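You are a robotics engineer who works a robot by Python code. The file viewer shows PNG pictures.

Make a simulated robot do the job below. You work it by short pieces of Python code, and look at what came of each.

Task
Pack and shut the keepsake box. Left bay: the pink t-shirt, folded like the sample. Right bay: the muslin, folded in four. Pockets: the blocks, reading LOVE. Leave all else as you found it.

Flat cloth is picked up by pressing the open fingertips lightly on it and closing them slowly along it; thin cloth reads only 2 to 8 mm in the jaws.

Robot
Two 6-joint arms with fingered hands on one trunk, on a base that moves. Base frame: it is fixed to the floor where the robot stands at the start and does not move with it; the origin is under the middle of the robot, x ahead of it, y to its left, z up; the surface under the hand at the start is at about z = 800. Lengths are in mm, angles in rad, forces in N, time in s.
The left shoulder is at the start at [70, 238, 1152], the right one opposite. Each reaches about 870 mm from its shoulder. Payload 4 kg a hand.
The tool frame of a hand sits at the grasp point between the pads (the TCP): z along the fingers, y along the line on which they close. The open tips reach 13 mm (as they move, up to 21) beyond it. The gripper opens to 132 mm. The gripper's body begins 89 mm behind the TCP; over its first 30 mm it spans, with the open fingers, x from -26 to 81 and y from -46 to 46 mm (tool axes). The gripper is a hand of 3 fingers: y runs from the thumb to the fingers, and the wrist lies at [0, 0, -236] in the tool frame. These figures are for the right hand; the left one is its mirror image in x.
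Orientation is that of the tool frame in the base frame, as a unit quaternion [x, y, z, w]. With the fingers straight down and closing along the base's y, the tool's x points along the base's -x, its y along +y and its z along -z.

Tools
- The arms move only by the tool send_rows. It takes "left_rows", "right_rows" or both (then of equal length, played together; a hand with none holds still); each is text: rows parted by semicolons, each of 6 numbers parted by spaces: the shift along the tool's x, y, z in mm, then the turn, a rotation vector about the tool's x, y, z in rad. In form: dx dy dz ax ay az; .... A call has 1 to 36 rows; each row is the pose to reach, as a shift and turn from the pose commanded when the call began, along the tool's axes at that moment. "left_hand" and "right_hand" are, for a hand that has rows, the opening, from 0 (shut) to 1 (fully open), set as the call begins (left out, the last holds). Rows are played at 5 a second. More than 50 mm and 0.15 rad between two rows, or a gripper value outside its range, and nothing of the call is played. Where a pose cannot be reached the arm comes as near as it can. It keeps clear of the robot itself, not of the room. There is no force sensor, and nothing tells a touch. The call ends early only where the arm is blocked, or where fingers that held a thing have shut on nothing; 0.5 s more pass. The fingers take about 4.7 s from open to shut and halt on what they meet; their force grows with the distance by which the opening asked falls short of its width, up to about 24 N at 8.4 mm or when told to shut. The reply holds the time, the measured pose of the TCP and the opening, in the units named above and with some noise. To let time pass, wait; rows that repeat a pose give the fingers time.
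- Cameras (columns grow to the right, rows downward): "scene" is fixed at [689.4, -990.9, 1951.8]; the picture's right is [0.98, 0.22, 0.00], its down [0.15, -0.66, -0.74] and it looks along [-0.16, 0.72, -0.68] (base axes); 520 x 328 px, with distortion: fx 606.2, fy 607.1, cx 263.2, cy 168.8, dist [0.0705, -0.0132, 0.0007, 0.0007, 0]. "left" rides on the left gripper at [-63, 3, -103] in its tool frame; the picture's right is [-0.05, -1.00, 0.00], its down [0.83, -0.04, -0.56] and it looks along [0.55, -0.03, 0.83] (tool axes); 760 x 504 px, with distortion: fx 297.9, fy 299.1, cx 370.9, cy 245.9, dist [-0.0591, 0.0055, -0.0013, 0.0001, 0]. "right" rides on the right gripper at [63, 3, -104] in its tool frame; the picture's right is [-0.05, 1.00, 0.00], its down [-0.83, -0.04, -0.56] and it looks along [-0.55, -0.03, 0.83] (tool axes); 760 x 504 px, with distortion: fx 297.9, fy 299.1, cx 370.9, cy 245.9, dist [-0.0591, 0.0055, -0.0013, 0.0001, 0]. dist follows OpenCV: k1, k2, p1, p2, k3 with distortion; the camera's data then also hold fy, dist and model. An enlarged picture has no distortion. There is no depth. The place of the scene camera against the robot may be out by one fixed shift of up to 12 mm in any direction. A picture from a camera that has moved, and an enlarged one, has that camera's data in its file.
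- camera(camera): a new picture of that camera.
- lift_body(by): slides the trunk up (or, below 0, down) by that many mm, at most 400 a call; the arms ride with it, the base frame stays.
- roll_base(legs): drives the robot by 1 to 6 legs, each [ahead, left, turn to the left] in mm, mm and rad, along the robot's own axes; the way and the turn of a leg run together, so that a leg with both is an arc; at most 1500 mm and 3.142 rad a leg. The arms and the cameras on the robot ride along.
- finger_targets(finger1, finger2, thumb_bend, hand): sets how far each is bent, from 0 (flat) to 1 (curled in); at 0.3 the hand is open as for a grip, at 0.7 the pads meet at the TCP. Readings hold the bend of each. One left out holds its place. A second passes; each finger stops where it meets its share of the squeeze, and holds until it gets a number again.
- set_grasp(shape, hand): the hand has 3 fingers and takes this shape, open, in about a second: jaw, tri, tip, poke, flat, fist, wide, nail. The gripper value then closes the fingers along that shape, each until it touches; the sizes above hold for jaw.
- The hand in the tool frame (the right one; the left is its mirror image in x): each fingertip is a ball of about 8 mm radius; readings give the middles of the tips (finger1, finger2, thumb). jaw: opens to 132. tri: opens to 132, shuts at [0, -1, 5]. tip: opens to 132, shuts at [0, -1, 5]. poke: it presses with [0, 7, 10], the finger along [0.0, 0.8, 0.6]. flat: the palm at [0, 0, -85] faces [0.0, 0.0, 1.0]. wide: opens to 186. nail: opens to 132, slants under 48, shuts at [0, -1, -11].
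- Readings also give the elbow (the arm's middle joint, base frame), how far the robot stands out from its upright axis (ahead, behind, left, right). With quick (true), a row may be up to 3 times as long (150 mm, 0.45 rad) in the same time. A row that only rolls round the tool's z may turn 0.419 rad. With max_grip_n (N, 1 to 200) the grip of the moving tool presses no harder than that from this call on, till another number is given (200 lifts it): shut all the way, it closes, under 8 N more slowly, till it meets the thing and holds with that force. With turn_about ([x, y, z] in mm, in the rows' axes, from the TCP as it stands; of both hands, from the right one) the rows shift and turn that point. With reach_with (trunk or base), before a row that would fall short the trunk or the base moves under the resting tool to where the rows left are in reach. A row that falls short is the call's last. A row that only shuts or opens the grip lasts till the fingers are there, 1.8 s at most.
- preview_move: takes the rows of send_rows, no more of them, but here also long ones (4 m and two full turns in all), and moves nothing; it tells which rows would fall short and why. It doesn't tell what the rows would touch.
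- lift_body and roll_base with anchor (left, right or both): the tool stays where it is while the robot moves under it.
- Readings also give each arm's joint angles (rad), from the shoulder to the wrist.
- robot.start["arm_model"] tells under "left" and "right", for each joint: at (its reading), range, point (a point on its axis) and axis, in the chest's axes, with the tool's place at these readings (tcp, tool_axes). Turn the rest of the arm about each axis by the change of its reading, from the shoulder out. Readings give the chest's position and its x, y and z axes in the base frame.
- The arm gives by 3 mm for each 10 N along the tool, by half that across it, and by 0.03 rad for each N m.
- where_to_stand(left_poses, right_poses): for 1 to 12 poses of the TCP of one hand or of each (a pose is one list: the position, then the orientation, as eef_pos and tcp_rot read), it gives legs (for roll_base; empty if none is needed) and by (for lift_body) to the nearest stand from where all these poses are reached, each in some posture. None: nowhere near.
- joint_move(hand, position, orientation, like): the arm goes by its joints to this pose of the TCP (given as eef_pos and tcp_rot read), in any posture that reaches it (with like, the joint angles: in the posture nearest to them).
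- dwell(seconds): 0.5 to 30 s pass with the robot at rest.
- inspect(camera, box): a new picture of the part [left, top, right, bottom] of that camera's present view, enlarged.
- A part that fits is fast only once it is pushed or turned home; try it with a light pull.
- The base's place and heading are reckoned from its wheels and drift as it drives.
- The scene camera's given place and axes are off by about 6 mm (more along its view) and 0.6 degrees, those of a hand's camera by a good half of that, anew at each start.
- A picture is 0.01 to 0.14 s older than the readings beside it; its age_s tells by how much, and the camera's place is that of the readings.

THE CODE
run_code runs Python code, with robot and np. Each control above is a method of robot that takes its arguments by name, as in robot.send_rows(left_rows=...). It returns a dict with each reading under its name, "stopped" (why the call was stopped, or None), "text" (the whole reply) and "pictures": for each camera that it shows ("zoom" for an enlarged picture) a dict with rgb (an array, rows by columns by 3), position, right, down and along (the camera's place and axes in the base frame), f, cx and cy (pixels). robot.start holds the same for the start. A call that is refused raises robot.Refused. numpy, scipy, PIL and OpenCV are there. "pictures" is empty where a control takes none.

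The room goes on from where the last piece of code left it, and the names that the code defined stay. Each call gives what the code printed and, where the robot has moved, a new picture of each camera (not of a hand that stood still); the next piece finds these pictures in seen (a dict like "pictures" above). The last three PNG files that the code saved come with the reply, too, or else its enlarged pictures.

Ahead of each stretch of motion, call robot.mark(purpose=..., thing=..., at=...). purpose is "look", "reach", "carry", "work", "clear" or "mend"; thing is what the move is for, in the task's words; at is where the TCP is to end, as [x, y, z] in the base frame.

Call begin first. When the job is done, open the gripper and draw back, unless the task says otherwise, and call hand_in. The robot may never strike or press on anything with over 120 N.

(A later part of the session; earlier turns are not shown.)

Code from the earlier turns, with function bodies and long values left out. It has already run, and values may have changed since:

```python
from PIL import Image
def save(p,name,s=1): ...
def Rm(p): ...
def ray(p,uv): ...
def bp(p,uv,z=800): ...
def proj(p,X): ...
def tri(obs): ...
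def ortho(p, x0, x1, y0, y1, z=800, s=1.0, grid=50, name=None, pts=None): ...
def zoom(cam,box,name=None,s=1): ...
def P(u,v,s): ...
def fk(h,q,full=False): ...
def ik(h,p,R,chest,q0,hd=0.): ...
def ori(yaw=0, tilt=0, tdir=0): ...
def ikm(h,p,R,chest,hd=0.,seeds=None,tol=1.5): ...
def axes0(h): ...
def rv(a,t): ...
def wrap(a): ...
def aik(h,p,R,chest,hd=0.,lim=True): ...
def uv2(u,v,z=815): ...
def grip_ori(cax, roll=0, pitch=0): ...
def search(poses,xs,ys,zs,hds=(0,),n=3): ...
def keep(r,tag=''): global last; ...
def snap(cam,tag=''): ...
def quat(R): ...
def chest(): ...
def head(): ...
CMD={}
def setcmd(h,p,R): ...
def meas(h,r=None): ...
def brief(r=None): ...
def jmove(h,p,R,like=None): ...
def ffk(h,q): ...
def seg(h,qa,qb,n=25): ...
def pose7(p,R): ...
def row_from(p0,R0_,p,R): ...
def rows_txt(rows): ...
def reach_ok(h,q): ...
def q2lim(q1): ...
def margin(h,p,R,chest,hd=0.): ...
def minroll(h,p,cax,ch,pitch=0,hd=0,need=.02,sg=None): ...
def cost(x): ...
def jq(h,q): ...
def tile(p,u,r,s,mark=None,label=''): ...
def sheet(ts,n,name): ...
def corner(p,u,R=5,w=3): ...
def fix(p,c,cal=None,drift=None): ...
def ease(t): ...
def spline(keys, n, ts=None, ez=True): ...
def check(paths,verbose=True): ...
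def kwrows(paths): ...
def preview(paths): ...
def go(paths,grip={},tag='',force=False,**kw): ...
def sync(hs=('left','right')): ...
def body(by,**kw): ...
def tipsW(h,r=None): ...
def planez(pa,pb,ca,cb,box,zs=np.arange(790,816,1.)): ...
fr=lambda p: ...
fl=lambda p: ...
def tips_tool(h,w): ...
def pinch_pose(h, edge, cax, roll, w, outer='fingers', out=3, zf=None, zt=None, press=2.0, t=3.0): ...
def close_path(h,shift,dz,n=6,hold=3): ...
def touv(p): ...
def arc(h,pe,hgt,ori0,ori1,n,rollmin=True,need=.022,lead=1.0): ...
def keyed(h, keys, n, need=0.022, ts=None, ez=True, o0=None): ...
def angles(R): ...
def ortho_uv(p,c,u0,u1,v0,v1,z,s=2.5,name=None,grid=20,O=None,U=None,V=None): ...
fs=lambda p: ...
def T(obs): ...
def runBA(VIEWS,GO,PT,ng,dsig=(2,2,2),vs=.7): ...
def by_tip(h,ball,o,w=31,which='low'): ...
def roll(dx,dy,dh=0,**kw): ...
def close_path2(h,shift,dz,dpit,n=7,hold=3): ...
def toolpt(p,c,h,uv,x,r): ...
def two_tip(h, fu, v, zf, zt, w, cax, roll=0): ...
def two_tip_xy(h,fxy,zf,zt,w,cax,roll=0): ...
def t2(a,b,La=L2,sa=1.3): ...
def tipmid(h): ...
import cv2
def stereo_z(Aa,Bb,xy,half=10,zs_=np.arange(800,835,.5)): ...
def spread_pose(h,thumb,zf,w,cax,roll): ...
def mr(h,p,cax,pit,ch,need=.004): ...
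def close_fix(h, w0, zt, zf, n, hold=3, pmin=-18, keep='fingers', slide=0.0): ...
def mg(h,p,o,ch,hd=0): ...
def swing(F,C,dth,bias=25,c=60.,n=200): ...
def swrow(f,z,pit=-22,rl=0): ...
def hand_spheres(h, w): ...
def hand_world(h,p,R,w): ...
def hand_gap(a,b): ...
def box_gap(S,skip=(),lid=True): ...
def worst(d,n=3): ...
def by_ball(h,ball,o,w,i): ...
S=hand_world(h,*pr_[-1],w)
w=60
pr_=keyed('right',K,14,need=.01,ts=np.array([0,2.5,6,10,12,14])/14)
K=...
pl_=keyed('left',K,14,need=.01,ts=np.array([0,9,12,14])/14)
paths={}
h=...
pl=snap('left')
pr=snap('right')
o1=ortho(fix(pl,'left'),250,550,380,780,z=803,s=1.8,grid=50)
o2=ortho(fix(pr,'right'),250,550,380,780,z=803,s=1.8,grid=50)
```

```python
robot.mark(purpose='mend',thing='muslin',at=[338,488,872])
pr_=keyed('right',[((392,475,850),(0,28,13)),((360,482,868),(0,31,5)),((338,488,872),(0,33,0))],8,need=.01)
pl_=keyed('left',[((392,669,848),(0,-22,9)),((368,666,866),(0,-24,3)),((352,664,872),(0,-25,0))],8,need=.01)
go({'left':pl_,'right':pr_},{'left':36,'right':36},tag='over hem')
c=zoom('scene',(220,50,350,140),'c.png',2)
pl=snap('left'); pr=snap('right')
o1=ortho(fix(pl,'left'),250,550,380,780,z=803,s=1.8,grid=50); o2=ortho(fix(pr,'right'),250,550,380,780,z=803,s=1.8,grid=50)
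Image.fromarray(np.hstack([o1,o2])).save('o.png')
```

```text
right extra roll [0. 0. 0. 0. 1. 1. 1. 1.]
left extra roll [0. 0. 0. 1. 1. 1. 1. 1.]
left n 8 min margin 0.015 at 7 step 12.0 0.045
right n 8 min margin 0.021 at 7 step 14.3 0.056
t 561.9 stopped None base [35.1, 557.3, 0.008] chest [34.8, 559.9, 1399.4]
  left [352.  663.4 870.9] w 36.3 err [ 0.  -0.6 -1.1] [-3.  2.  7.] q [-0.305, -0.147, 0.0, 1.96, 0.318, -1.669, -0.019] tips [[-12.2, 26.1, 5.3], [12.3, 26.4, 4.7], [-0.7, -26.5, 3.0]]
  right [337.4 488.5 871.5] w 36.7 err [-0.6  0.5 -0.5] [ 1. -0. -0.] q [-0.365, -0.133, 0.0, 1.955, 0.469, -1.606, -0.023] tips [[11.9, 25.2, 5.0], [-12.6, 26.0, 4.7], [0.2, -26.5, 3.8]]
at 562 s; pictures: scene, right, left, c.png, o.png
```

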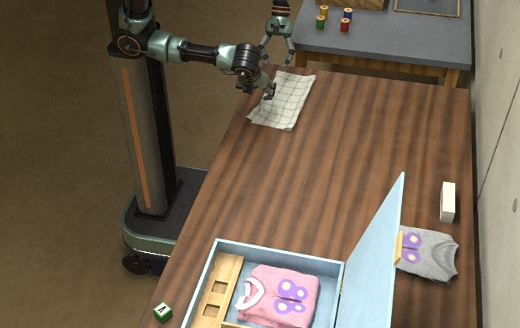

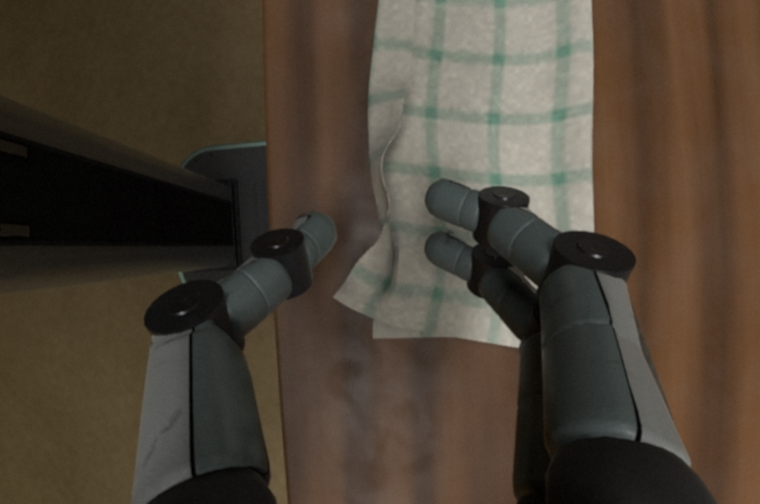

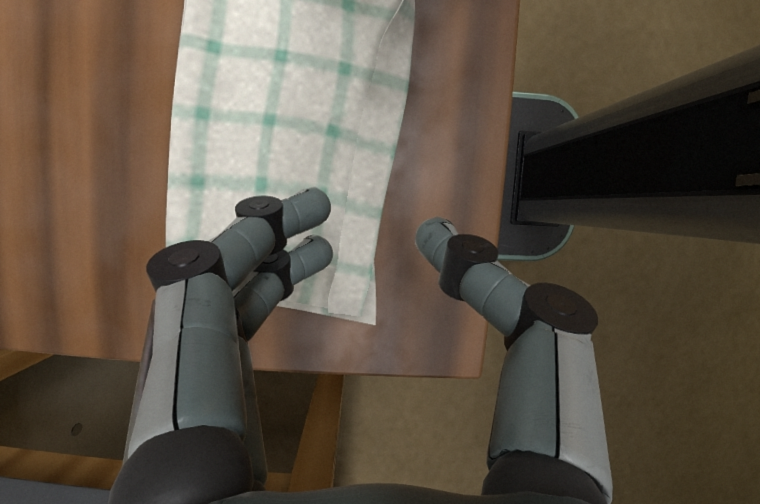

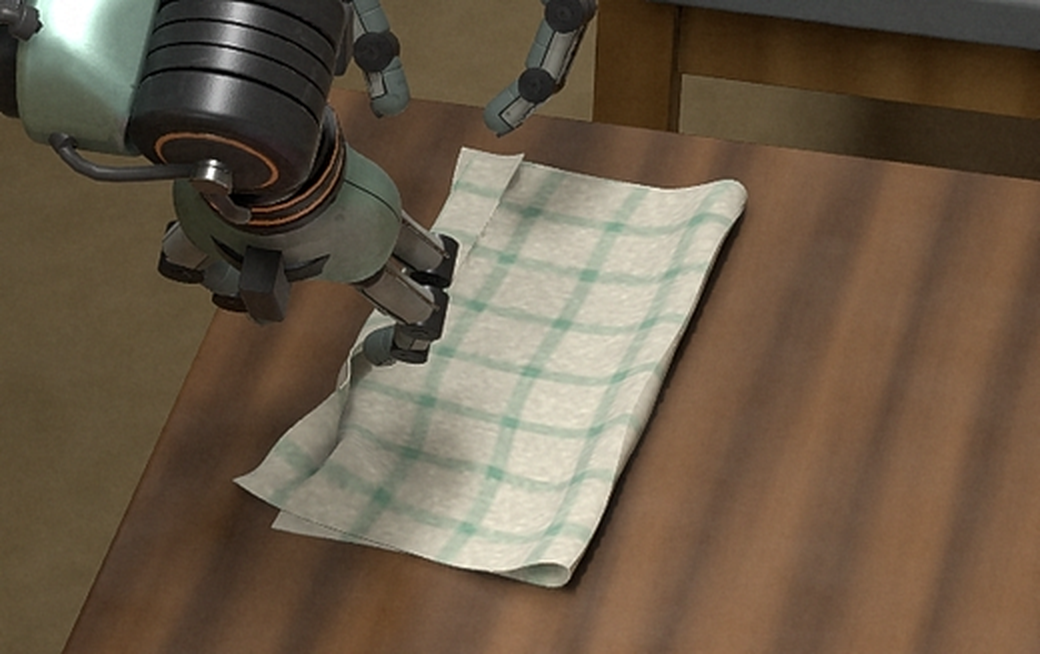

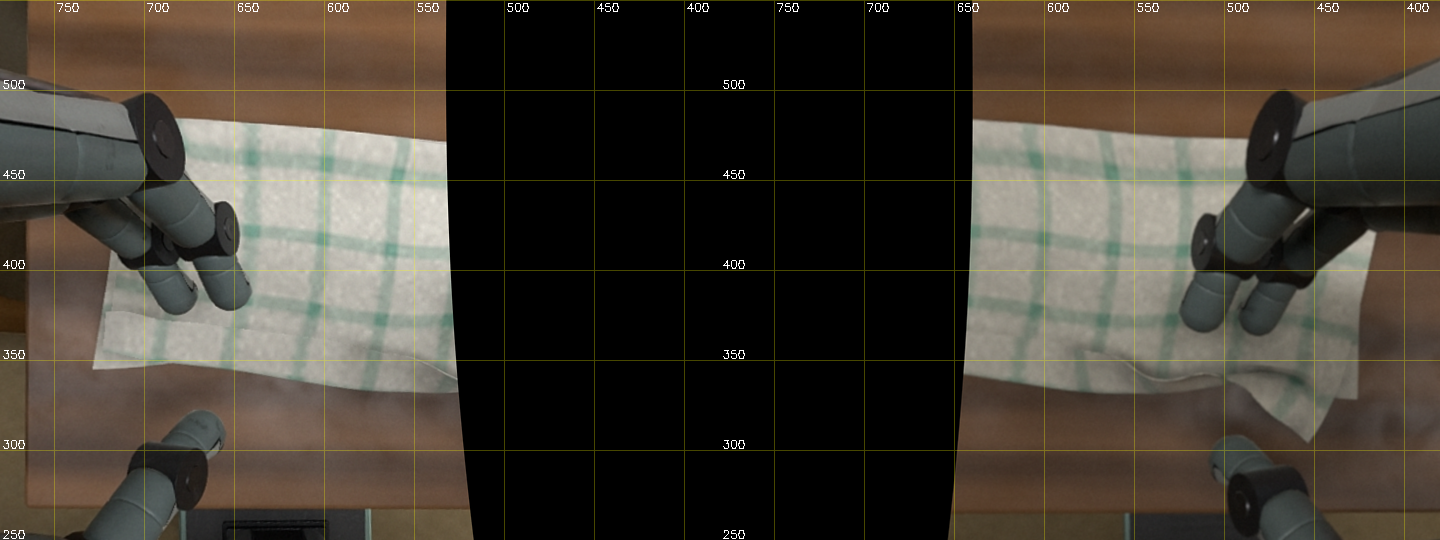

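```python
c=zoom('scene',(245,90,295,122),'c0.png',2); cf=fix(c,'scene')
b=zoom('right',(300,80,480,340)); bf=fix(b,'right')
im=cv2.resize(c['rgb'],None,fx=2,fy=2,interpolation=cv2.INTER_CUBIC); prf=fix(pr,'right')
print(prf['position'])
for uv in [(335,297),(362,258),(383,226),(386,200),(382,172),(390,140),(403,115)]:
    for z in range(804,840,4):
        X=bp(prf,uv,z); u=proj(cf,np.array([X]))[0]*2; cv2.circle(im,(int(u[0]),int(u[1])),2,(255,0,0) if z%16==4 else (0,0,255),-1)
    print(uv,bp(prf,uv,804),bp(prf,uv,820))
Image.fromarray(im).save('c.png'); save(b,'b.png')
```

```text
[335.82 484.42 991.42]
Traceback (most recent call last):
  File "code212", line 7, in <module>
    X=bp(prf,uv,z); u=proj(cf,np.array([X]))[0]*2; cv2.circle(im,(int(u[0]),int(u[1])),2,(255,0,0) if z%16==4 else (0,0,255),-1)
  File "code4", line 14, in bp
    v=ray(p,uv); o=np.array(p['position'],float)
  File "code4", line 10, in ray
    n=cv2.undistortPointsIter(uv,K(p),np.zeros(5) if d is None else np.array(d,float),None,None,(3,50,1e-9)).reshape(-1,2)
                                 ~^^^
TypeError: 'list' object is not callable
at 562 s; pictures: c0.png
```

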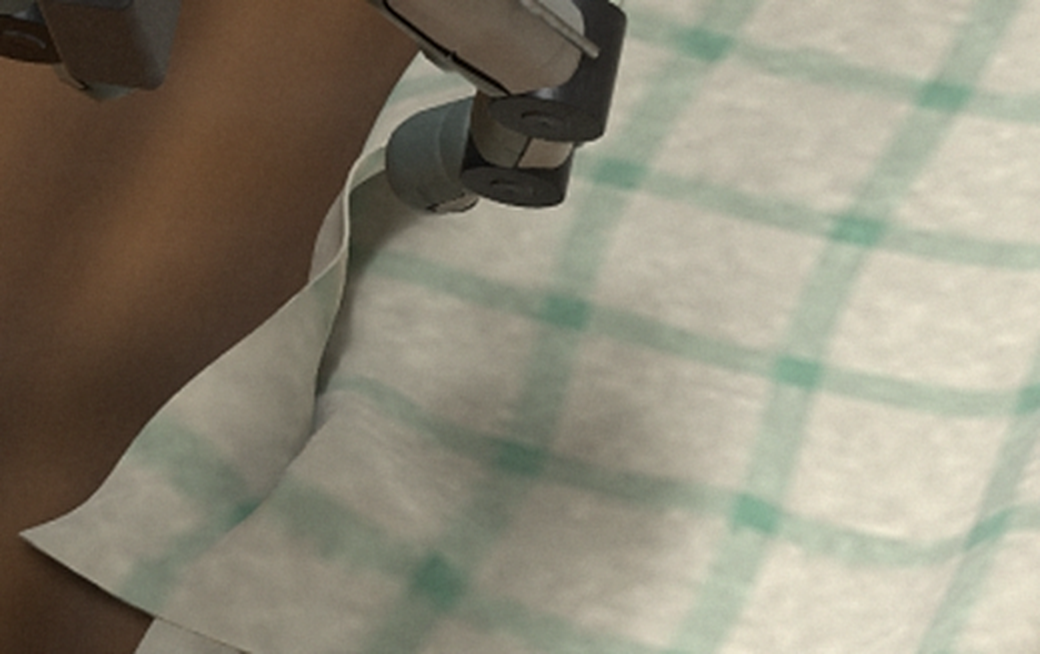

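```python
def K(p): return np.array([[p['f'],0,p['cx']],[0,p.get('fy') or p['f'],p['cy']],[0,0,1.]],float)
im=cv2.resize(c['rgb'],None,fx=2,fy=2,interpolation=cv2.INTER_CUBIC)
for uv in [(335,297),(362,258),(383,226),(386,200),(382,172),(390,140),(403,115)]:
    for z in range(804,840,4):
        X=bp(prf,uv,z); u=proj(cf,np.array([X]))[0]*2; cv2.circle(im,(int(u[0]),int(u[1])),2,(255,0,0) if z%16==4 else (0,0,255),-1)
    print(uv,bp(prf,uv,804),bp(prf,uv,820))
Image.fromarray(im).save('c.png'); save(b,'b.png')
```

```text
(335, 297) [305.72 453.16 804.  ] [308.29 455.83 820.  ]
(362, 258) [324.02 477.01 804.  ] [325.03 477.65 820.  ]
(383, 226) [338.17 496.43 804.  ] [337.97 495.4  820.  ]
(386, 200) [340.82 512.61 804.  ] [340.39 510.2  820.  ]
(382, 172) [339.15 530.34 804.  ] [338.86 526.42 820.  ]
(390, 140) [345.17 550.33 804.  ] [344.37 544.7  820.  ]
(403, 115) [354.18 565.86 804.  ] [352.61 558.9  820.  ]
at 562 s; pictures: c.png, b.png
```

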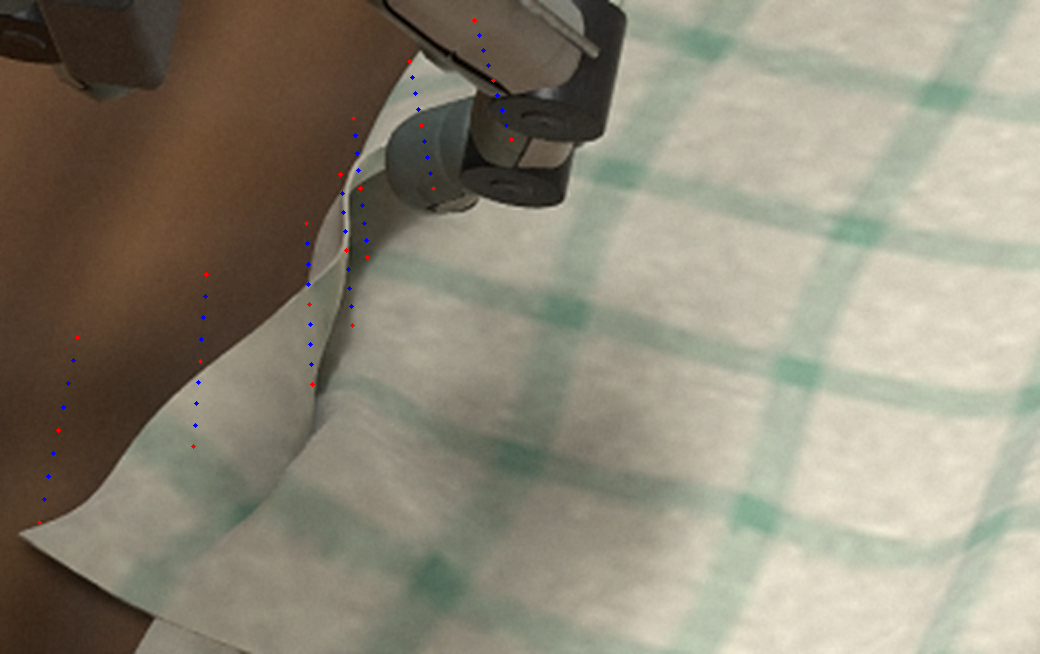

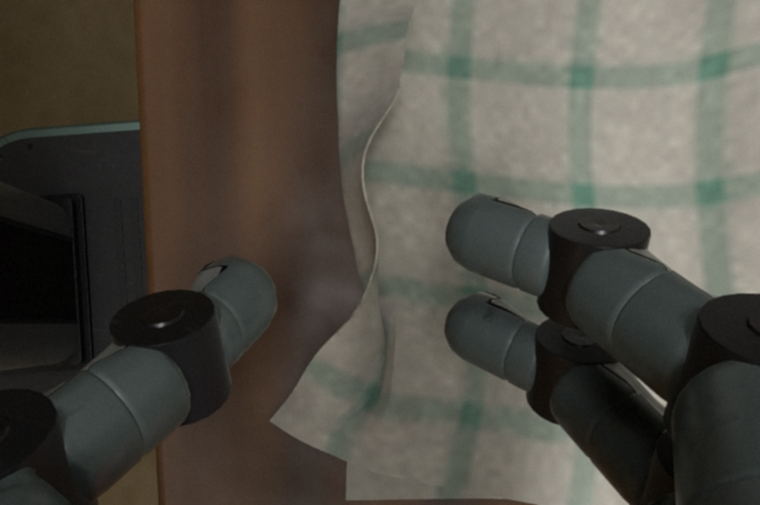

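```python
o=(0,33,0); R=grip_ori(*o); Q=tips_tool('right',0)@R.T
p=np.array([339.,501-Q[2,1],813.8-Q[1,2]]); print(p,Q+p,mg('right',p,o,chest()))
path=keyed('right',[(p+[0,0,12],o),(p,o)],7,need=.008)
path=path+[path[-1]]*0
go({'right':path},tag='on hem')
go({'right':[CMD['right']]*3},{'right':0},tag='pinch hem')
T_=np.array(last['right_fingertips']); print(tipsW('right'),'gap',T_[:2,1].mean()-T_[2,1])
b=zoom('right',(280,100,480,320),'b.png')
```

```text
[339.   498.77 824.45] [[347.2  511.5  826.87]
 [347.2  491.37 813.8 ]
 [329.5  501.   821.01]] -0.011
right extra roll [1. 1. 2. 2. 2. 2. 1.]
right n 7 min margin 0.01 at 6 step 9.3 0.017
t 563.8 stopped None base [35.1, 557.3, 0.008] chest [35.1, 559.9, 1399.4]
  left [352.1 663.  871. ] w 36.3 err [ 0.1 -1.  -1. ] [-4.  3.  5.] q [-0.305, -0.148, 0.0, 1.96, 0.316, -1.67, -0.019] tips [[-12.2, 26.1, 5.3], [12.3, 26.4, 4.7], [-0.7, -26.5, 3.0]]
  right [338.6 499.7 823.2] w 36.7 err [-0.4   0.93 -1.25] [ 1. -3. -1.] q [-0.34, -0.148, 0.0, 1.78, 0.457, -1.468, -0.093] tips [[11.9, 25.2, 5.0], [-12.6, 26.0, 4.7], [0.2, -26.5, 3.8]]
right n 3 min margin 0.01 at 0 step 0.0 0.0
t 566.5 stopped None base [35.1, 557.3, 0.008] chest [35.1, 559.8, 1399.4]
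  left [352.2 662.9 871. ] w 36.3 err [ 0.2 -1.1 -1. ] [-4.  3.  5.] q [-0.305, -0.148, 0.0, 1.96, 0.316, -1.67, -0.019] tips [[-12.2, 26.1, 5.3], [12.3, 26.4, 4.7], [-0.7, -26.5, 3.0]]
  right [338.7 499.7 823.2] w 0.0 err [-0.3   0.93 -1.25] [ 1. -3. -1.] q [-0.34, -0.148, 0.0, 1.78, 0.457, -1.468, -0.093] tips [[12.6, 4.0, 5.8], [-12.6, 1.9, 5.8], [0.4, -6.1, 5.2]]
[[342.71 513.38 825.46]
 [340.63 492.51 811.34]
 [332.61 502.95 819.1 ]] gap 9.05
at 567 s; pictures: scene, right, b.png
```

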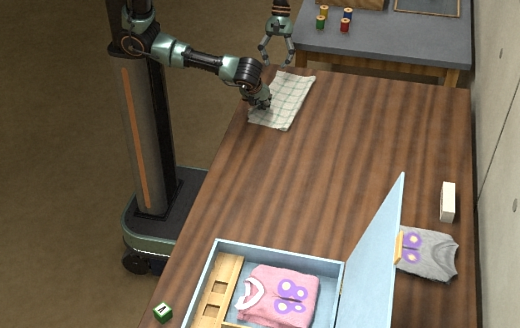

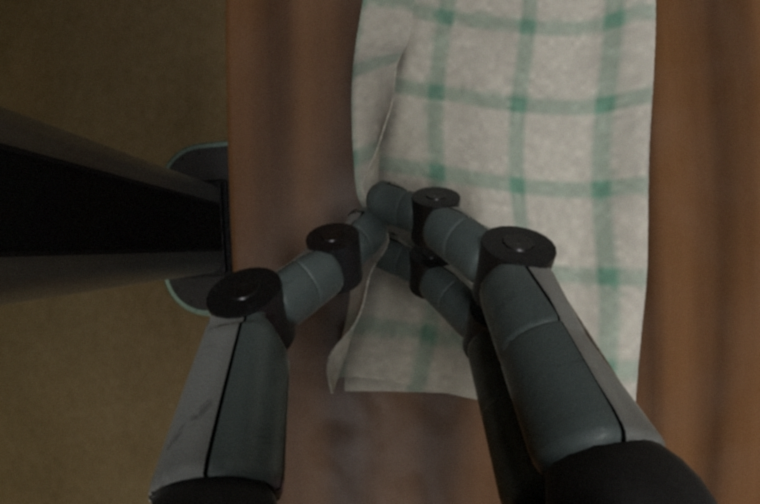

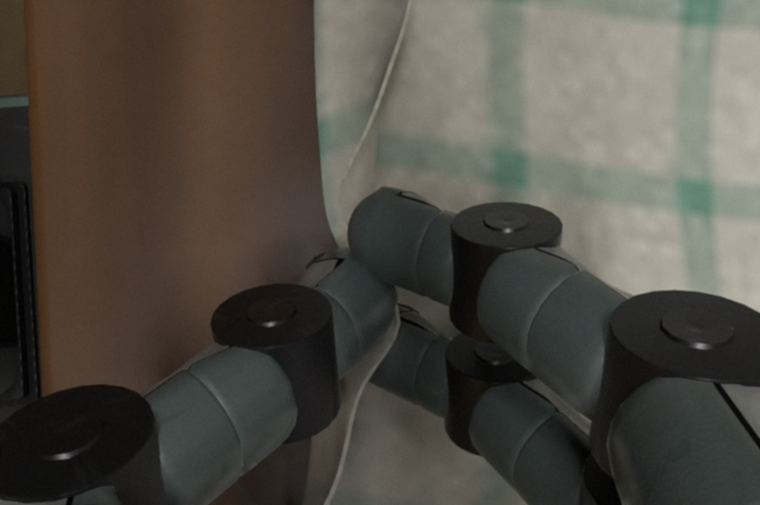

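```python
path=keyed('right',[((340,497,848),(0,35,-8)),((345,494,874),(0,35,-18))],7,need=.008)
go({'right':path},tag='raise hem')
c=zoom('scene',(220,50,350,140),'c.png',2)
pl=snap('left'); save(pl,'l.png')
```

```text
right extra roll [0. 1. 1. 1. 1. 1. 1.]
right n 7 min margin 0.009 at 6 step 9.5 0.06
t 574.2 stopped None base [35.1, 557.3, 0.008] chest [34.6, 559.8, 1399.4]
  left [351.9 663.  871.1] w 36.3 err [-0.1 -1.  -0.9] [-4.  3.  5.] q [-0.305, -0.148, 0.0, 1.96, 0.316, -1.67, -0.019] tips [[-12.2, 26.1, 5.3], [12.3, 26.4, 4.7], [-0.7, -26.5, 3.0]]
  right [344.6 495.  873.5] w 0.0 err [-0.4  1.  -0.5] [-3.  0.  1.] q [-0.525, -0.15, 0.0, 2.021, 0.543, -1.29, -0.283] tips [[12.2, 2.2, 6.2], [-12.6, 1.9, 5.8], [0.4, -6.1, 5.2]]
at 576 s; pictures: scene, right, c.png, l.png
```

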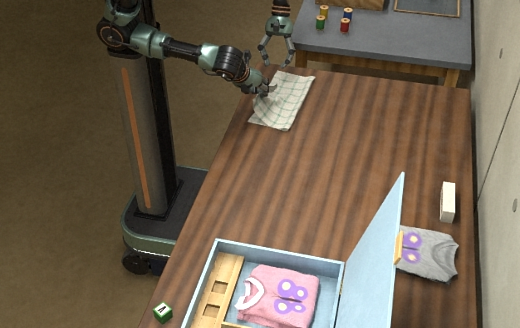

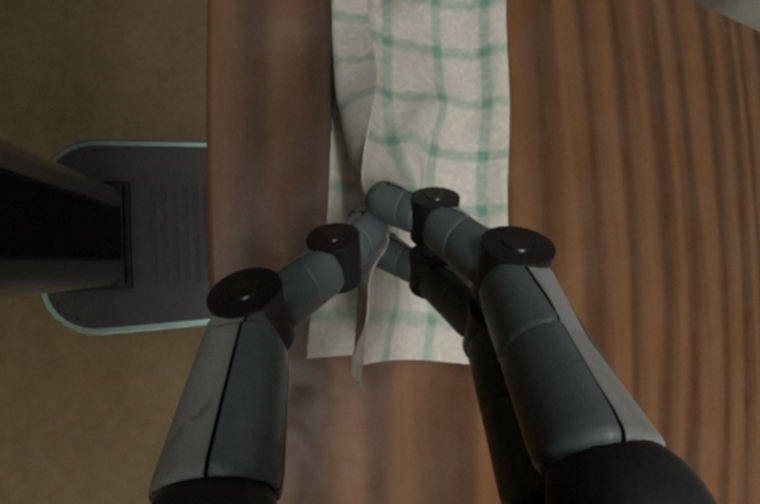

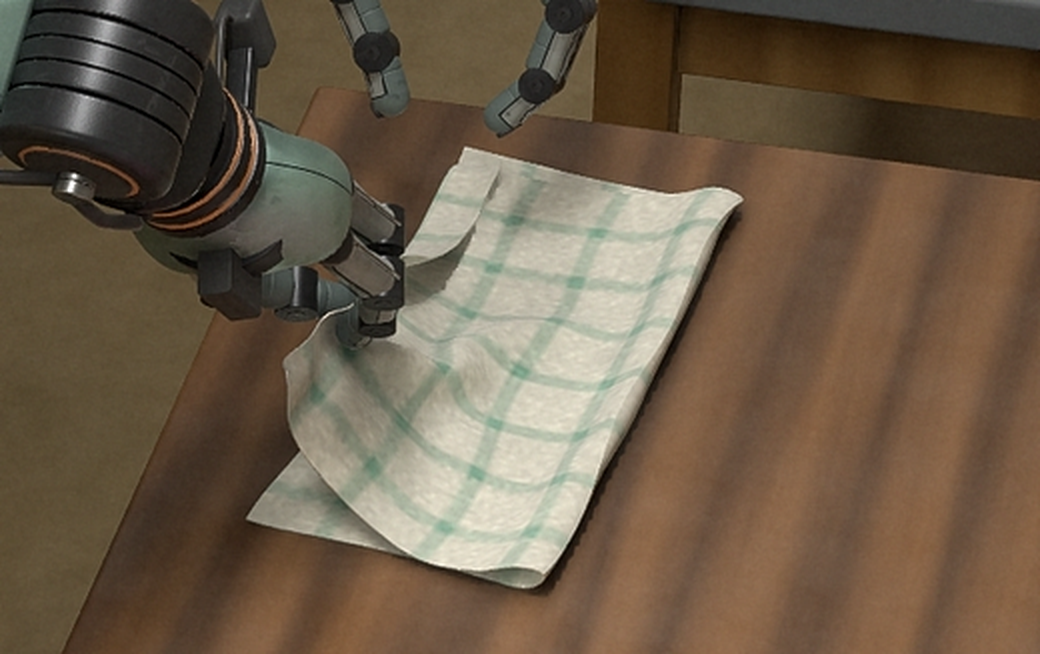

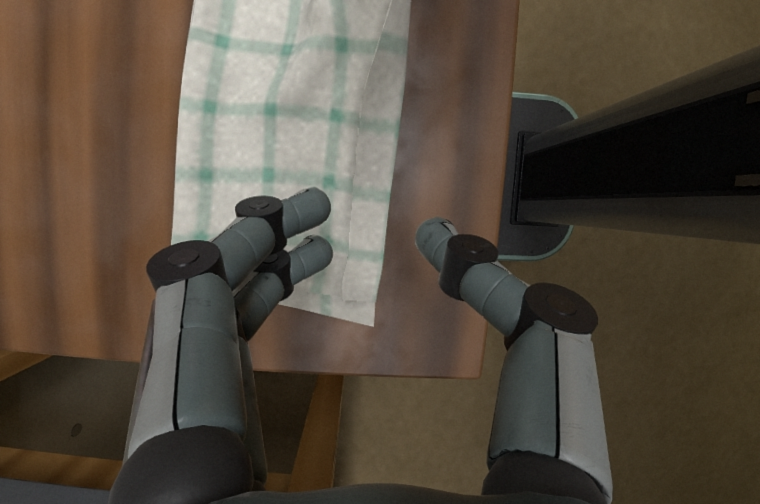

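```python
a=zoom('left',(290,0,450,160)); b=zoom('right',(290,0,450,190)); a2=zoom('left',(280,130,440,340))
def enh(im): 
    g=im.astype(float); return np.clip((g-70)*2.2,0,255).astype(np.uint8)
Image.fromarray(np.hstack([enh(a['rgb']),enh(b['rgb'])])).save('z.png'); Image.fromarray(enh(a2['rgb'])).save('z2.png')
c=zoom('scene',(255,62,305,100),'c.png',2)
```

```text
at 583 s; pictures: z.png, z2.png, c.png
```

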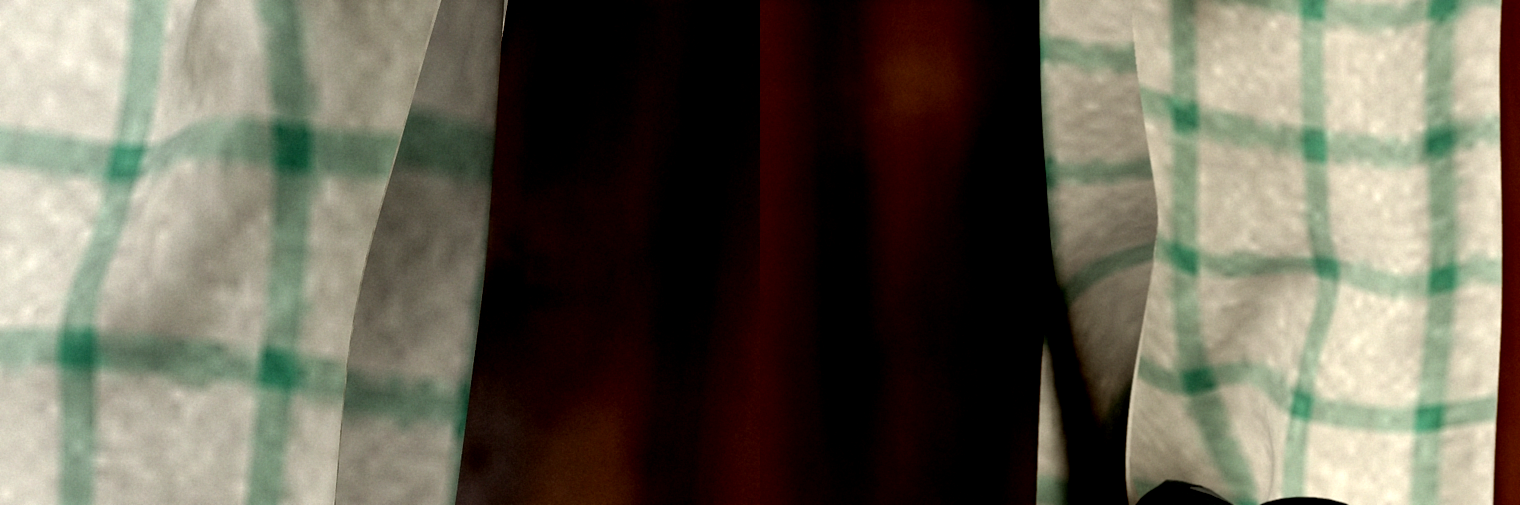

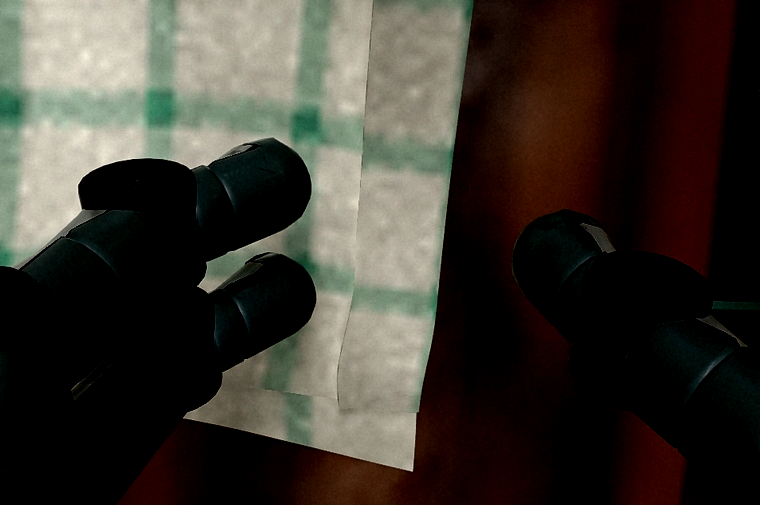

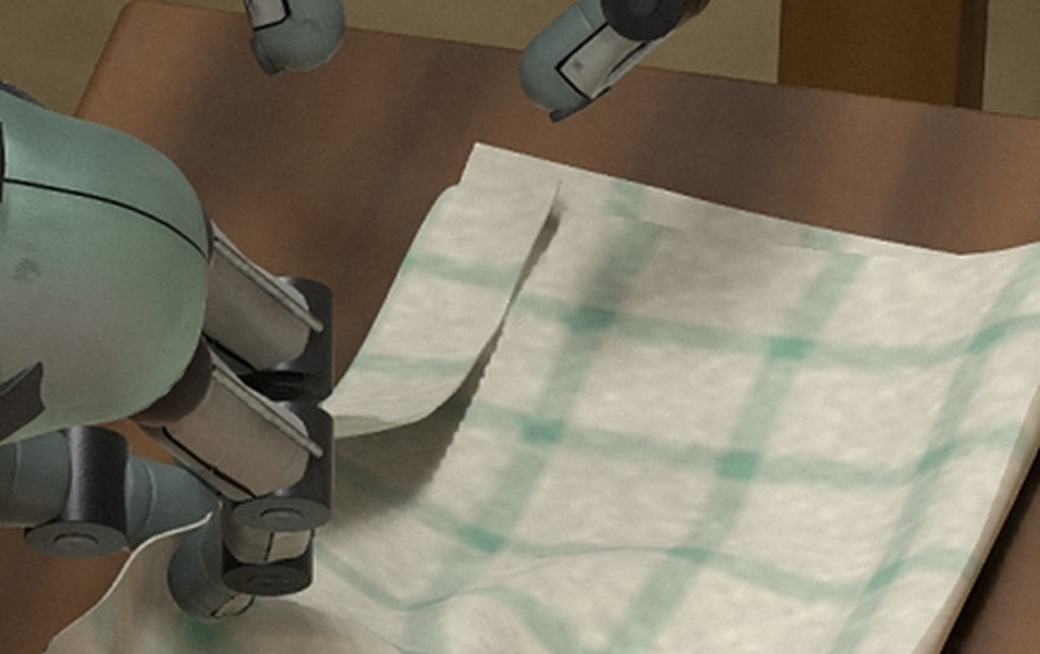

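```python
af=fix(a,'left'); bf=fix(b,'right'); a2f=fix(a2,'left'); cf=fix(c,'scene')
print('edge4',tri([(af,(402,137)),(bf,(396,248))]))
print('edge3',tri([(af,(344,392)),(bf,(390,165))]))
print('edge2',tri([(a2f,(363,150)),(bf,(375,57))]))
print('hinge4',tri([(af,(492,152)),(bf,(303,297))]))
print('hinge3',tri([(af,(465,412)),(bf,(290,172))]))
print('hinge2',tri([(a2f,(451,162)),(bf,(283,48))]))
print('cross4',tri([(af,(293,148)),(bf,(437,380))]),tri([(af,(293,148)),(bf,(426,259))]))
print('cross3',tri([(af,(279,368)),(bf,(426,259))]),tri([(af,(279,368)),(bf,(425,117))]))
print('corner top',tri([(a2f,(339,407)),(cf,(560/2,180/2))]),'hinge end',bp(a2f,(418,411),804),'bottom corner',bp(a2f,(413,470),802))
```

```text
edge4 (array([354.1 , 572.35, 845.09]), [0.136166163155201, 0.13616616315521218])
edge3 (array([361.37, 604.91, 823.46]), [0.39947455433534307, 0.3994745543353158])
edge2 (array([363.03, 641.88, 810.34]), [0.3403512636776809, 0.3403512636773904])
hinge4 (array([337.89, 567.04, 831.87]), [0.5620284965427027, 0.5620284965427661])
hinge3 (array([338.63, 605.09, 815.98]), [0.03627437725289977, 0.036274377253023946])
hinge2 (array([340.26, 643.51, 806.01]), [0.1849827776002278, 0.1849827776003157])
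cross4 (array([373.86, 559.  , 813.12]), [0.2637654294961202, 0.26376542949618564]) (array([367.12, 573.66, 839.26]), [4.2109222080299675, 4.210922208029956])
cross3 (array([376.13, 595.48, 803.21]), [0.3915421347905252, 0.39154213479047884]) (array([368.69, 606.39, 837.42]), [3.7795842777546977, 3.7795842777546302])
corner top (array([366.69, 711.01, 805.49]), [0.300533146395451, 0.30053314639538364]) hinge end [345.22 711.79 804.  ] bottom corner [345.56 729.78 802.  ]
at 583 s; pictures: none, as the robot has not moved
```

```python
w=36; h='left'
def midf(ball,o): return by_tip(h,ball,o,w,'mid')
KK=[midf((388,610,862),(0,-34,0)),midf((384,580,836),(0,-39,2)),midf((366,579,834),(0,-39,2)),midf((347,580,835),(0,-39,2)),
    midf((346,605,825),(0,-35,2)),midf((348,640,819.5),(0,-29,2)),midf((351,678,818),(0,-22,2))]
pl_=keyed(h,KK,22,need=.008,ts=np.array([0,4,8,10,12,15,18.5,22])/22,ez=False)
for p,R in pl_: print((tips_tool(h,w)@R.T+p).round(0).ravel(),hand_gap(hand_world('left',p,R,w),hand_world('right',*CMD['right'],0)))
print(preview({'left':pl_}))
```

```text
left extra roll [2. 3. 4. 5. 6. 6. 7. 7. 8. 8. 8. 8. 7. 6. 5. 4. 3. 2. 2. 1. 1. 0.]
[382. 636. 873. 382. 657. 861. 328. 647. 868.] 116.2
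[385. 623. 873. 385. 643. 860. 331. 633. 867.] 103.9
[387. 611. 872. 387. 630. 857. 334. 621. 865.] 93.1
[388. 600. 870. 388. 619. 855. 334. 610. 863.] 83.9
[388. 591. 865. 388. 609. 849. 334. 600. 858.] 75.6
[387. 582. 857. 387. 599. 841. 333. 591. 851.] 68.8
[386. 575. 849. 385. 591. 832. 332. 584. 843.] 64.7
[384. 571. 845. 384. 588. 828. 330. 580. 839.] 63.1
[377. 571. 844. 377. 587. 826. 323. 579. 837.] 60.5
[366. 570. 843. 366. 587. 826. 312. 579. 837.] 57.7
[355. 571. 844. 354. 587. 826. 301. 579. 837.] 56.4
[347. 571. 844. 347. 588. 827. 293. 580. 838.] 56.8
[347. 576. 842. 346. 593. 825. 293. 585. 836.] 62.1
[346. 585. 837. 346. 603. 821. 292. 595. 831.] 72.8
[346. 595. 833. 346. 614. 818. 292. 605. 828.] 83.5
[347. 605. 830. 346. 624. 816. 293. 615. 826.] 92.7
[347. 614. 828. 347. 634. 814. 293. 625. 824.] 102.5
[348. 624. 826. 347. 645. 814. 294. 635. 823.] 112.3
[349. 635. 825. 348. 656. 813. 295. 646. 822.] 122.2
[349. 645. 824. 349. 667. 813. 296. 656. 821.] 131.5
[350. 656. 823. 350. 678. 813. 296. 667. 821.] 135.6
[351. 667. 822. 351. 689. 814. 297. 678. 821.] 139.9
True
at 588 s; pictures: scene
```

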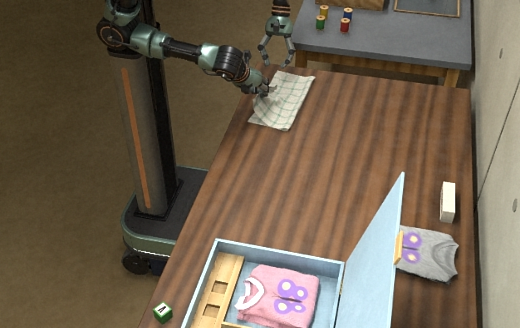

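```python
pl2=[(p+[0,0,1.5*min(1,max(0,(i-13)/3))],R) for i,(p,R) in enumerate(pl_)]
robot.mark(purpose='mend',thing='muslin',at=pl2[-1][0].tolist())
go({'left':pl2},tag='run along hem')
print(tipsW('left'))
c=zoom('scene',(220,50,350,140),'c.png',2)
a=zoom('left',(250,80,510,340),'a.png')
```

```text
left n 22 min margin 0.01 at 12 step 15.5 0.066
t 593.8 stopped None base [35.1, 557.3, 0.008] chest [34.9, 559.9, 1399.4]
  left [324.8 678.6 823.6] w 36.3 err [-0.17 -1.24 -1.35] [-3. -2.  7.] q [-0.36, -0.129, 0.0, 1.873, 0.265, -1.56, -0.051] tips [[-12.2, 26.1, 5.3], [12.3, 26.4, 4.7], [-0.7, -26.5, 3.0]]
  right [344.7 495.3 873.1] w 0.0 err [-0.3  1.3 -0.9] [ 1.  1. -2.] q [-0.525, -0.15, 0.0, 2.019, 0.545, -1.288, -0.283] tips [[12.2, 2.2, 6.2], [-12.6, 1.9, 5.8], [0.4, -6.1, 5.2]]
[[350.96 665.47 822.44]
 [350.83 688.38 813.74]
 [298.24 676.65 821.96]]
at 594 s; pictures: scene, left, c.png, a.png
```

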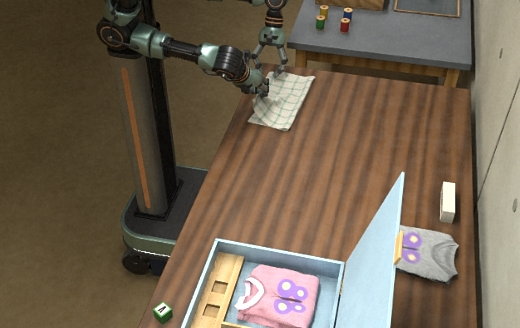

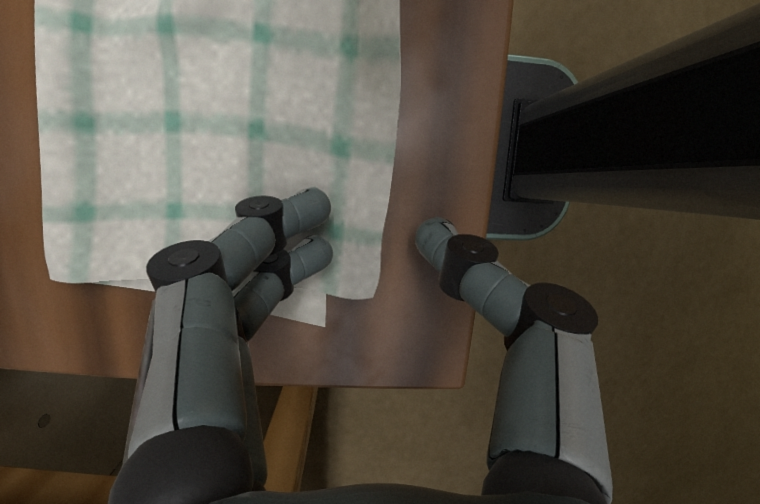

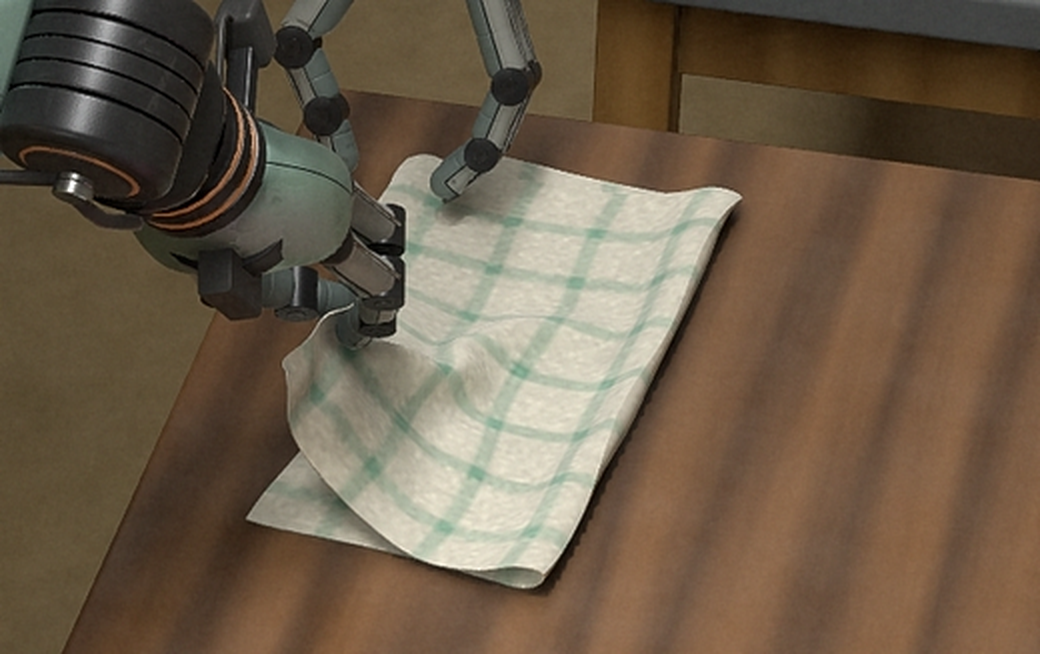

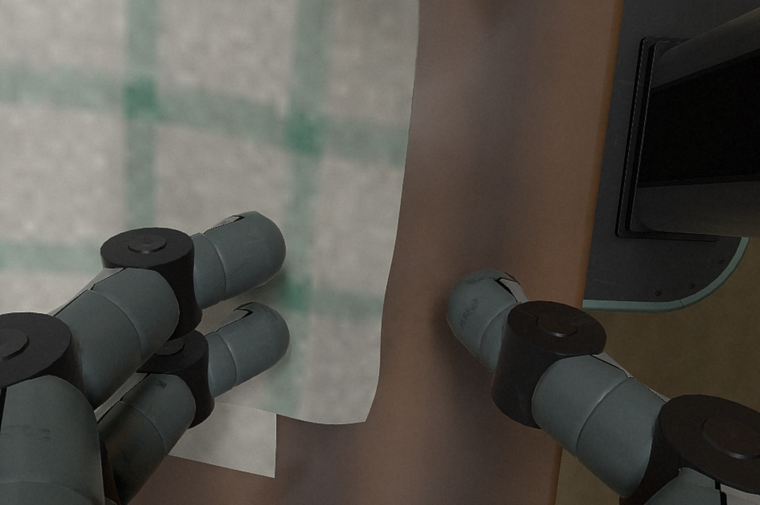

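```python
h='left'
p,R,pit=pinch_pose(h,(349,682),0,-21,36,out=0,zf=801.8,zt=801.3,press=1.8); print(p,pit,tips_tool(h,36)@R.T+p,mg(h,p,(0,-21,pit),chest()))
go({h:keyed(h,[(p,(0,-21,pit))],3,need=.004)},tag='on overhang')
print(tipsW(h))
path=close_fix(h,36,807.3,807.6,8,hold=3,pmin=-16,keep='fingers')
go({h:path},{h:0},tag='pinch overhang')
T_=np.array(last[h+'_fingertips']); print(h,tipsW(h),'gap',T_[:2,1].mean()-T_[2,1])
a=zoom('left',(250,80,510,340),'a.png')
```

```text
[322.47 683.76 814.13] -5.8999999999996575 [[348.56 670.8  816.56]
 [349.44 693.2  808.  ]
 [295.51 682.29 807.5 ]] 0.037
left n 3 min margin 0.029 at 2 step 5.1 0.06
t 594.9 stopped None base [35.1, 557.3, 0.008] chest [33.2, 558.5, 1399.5]
  left [321.3 680.9 816.8] w 36.7 err [-1.17 -2.86  2.67] [-4.  3.  5.] q [-0.452, -0.138, 0.0, 1.913, 0.257, -1.393, -0.126] tips [[-12.2, 26.1, 5.3], [12.3, 26.4, 4.7], [-0.5, -26.4, 3.0]]
  right [343.6 494.4 873.3] w 0.0 err [-1.4  0.4 -0.7] [-1. -1. -1.] q [-0.524, -0.15, 0.0, 2.019, 0.545, -1.288, -0.283] tips [[12.2, 2.2, 6.2], [-12.6, 1.9, 5.8], [0.4, -6.1, 5.2]]
[[347.4  667.76 818.87]
 [348.39 690.82 810.64]
 [295.3  679.2  811.57]]
left n 11 min margin 0.034 at 7 step 2.1 0.045
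t 597.7 stopped None base [35.1, 557.3, 0.008] chest [33.7, 559.2, 1399.4]
  left [339.8 682.3 817.8] w 0.0 err [ 0.88 -1.46  4.05] [ 1. -8.  5.] q [-0.51, -0.14, 0.0, 1.93, 0.29, -1.196, -0.215] tips [[-11.9, 1.0, 6.0], [11.9, -1.3, 3.8], [-0.3, -4.2, 4.3]]
  right [344.  494.8 873.4] w 0.0 err [-1.   0.8 -0.6] [ 1.  1. -0.] q [-0.525, -0.15, 0.0, 2.019, 0.545, -1.288, -0.283] tips [[12.2, 2.2, 6.2], [-12.6, 1.9, 5.8], [0.4, -6.1, 5.2]]
left [[341.19 669.05 816.77]
 [340.61 692.06 809.94]
 [336.82 680.47 812.9 ]] gap 4.05
at 599 s; pictures: scene, left, a.png
```

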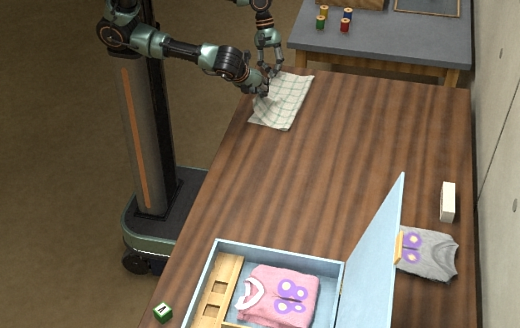

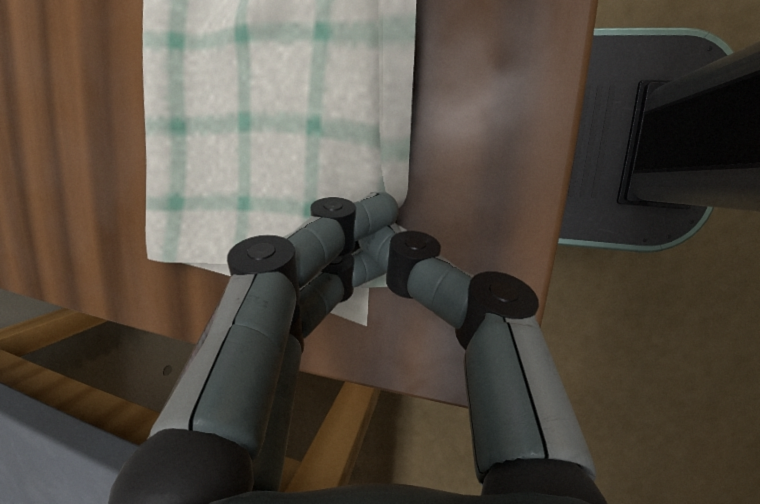

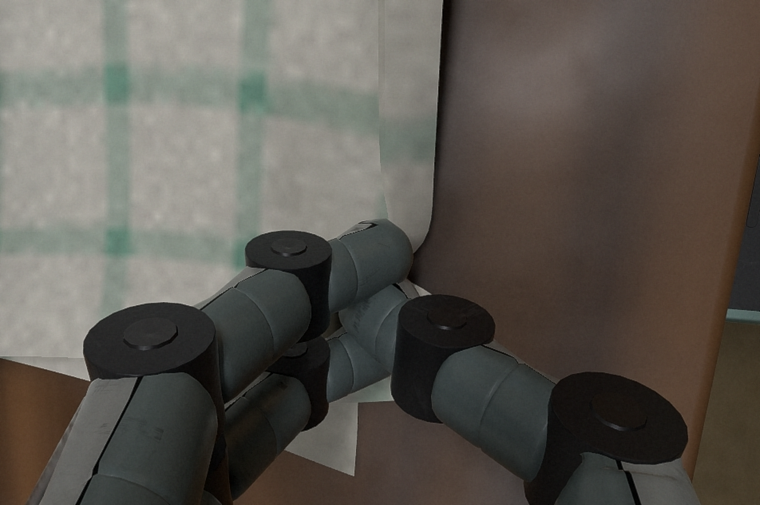

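```python
robot.mark(purpose='mend',thing='muslin',at=[385,694,890])
pl_=keyed('left',[((343,684,835),(0,-21,-16)),((362,690,868),(0,-20,-18)),((385,694,890),(0,-19,-18))],8,need=.008)
pr_=keyed('right',[((350,493,876),(0,35,-18)),((362,491,884),(0,34,-18)),((378,490,893),(0,34,-18))],8,need=.008)
go({'left':pl_,'right':pr_},tag='raise top layer')
c=zoom('scene',(220,40,360,140),'c.png',2)
pl=snap('left'); pr=snap('right')
o1=ortho(fix(pl,'left'),250,550,380,780,z=803,s=1.8,grid=50); o2=ortho(fix(pr,'right'),250,550,380,780,z=803,s=1.8,grid=50)
Image.fromarray(np.hstack([o1,o2])).save('o.png')
```

```text
left extra roll [0. 0. 0. 0. 1. 1. 1. 1.]
right extra roll [1. 2. 2. 2. 2. 2. 1. 1.]
left n 8 min margin 0.019 at 2 step 15.0 0.018
right n 8 min margin 0.01 at 7 step 6.6 0.009
t 601.7 stopped None base [35.1, 557.3, 0.008] chest [35.1, 559.7, 1399.4]
  left [384.5 693.2 888.7] w 0.0 err [-0.5 -0.8 -1.3] [-4.  2.  1.] q [-0.422, -0.138, 0.0, 2.098, 0.255, -1.401, -0.148] tips [[-10.9, 3.1, 4.8], [11.9, 1.7, 3.4], [0.0, -3.4, 2.7]]
  right [378.3 490.6 892.6] w 0.0 err [ 0.3  0.6 -0.4] [-4. -5. -4.] q [-0.433, -0.148, 0.0, 2.032, 0.504, -1.361, -0.215] tips [[12.2, 2.2, 6.2], [-12.6, 1.9, 5.8], [0.4, -6.1, 5.2]]
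at 602 s; pictures: scene, right, left, c.png, o.png
```

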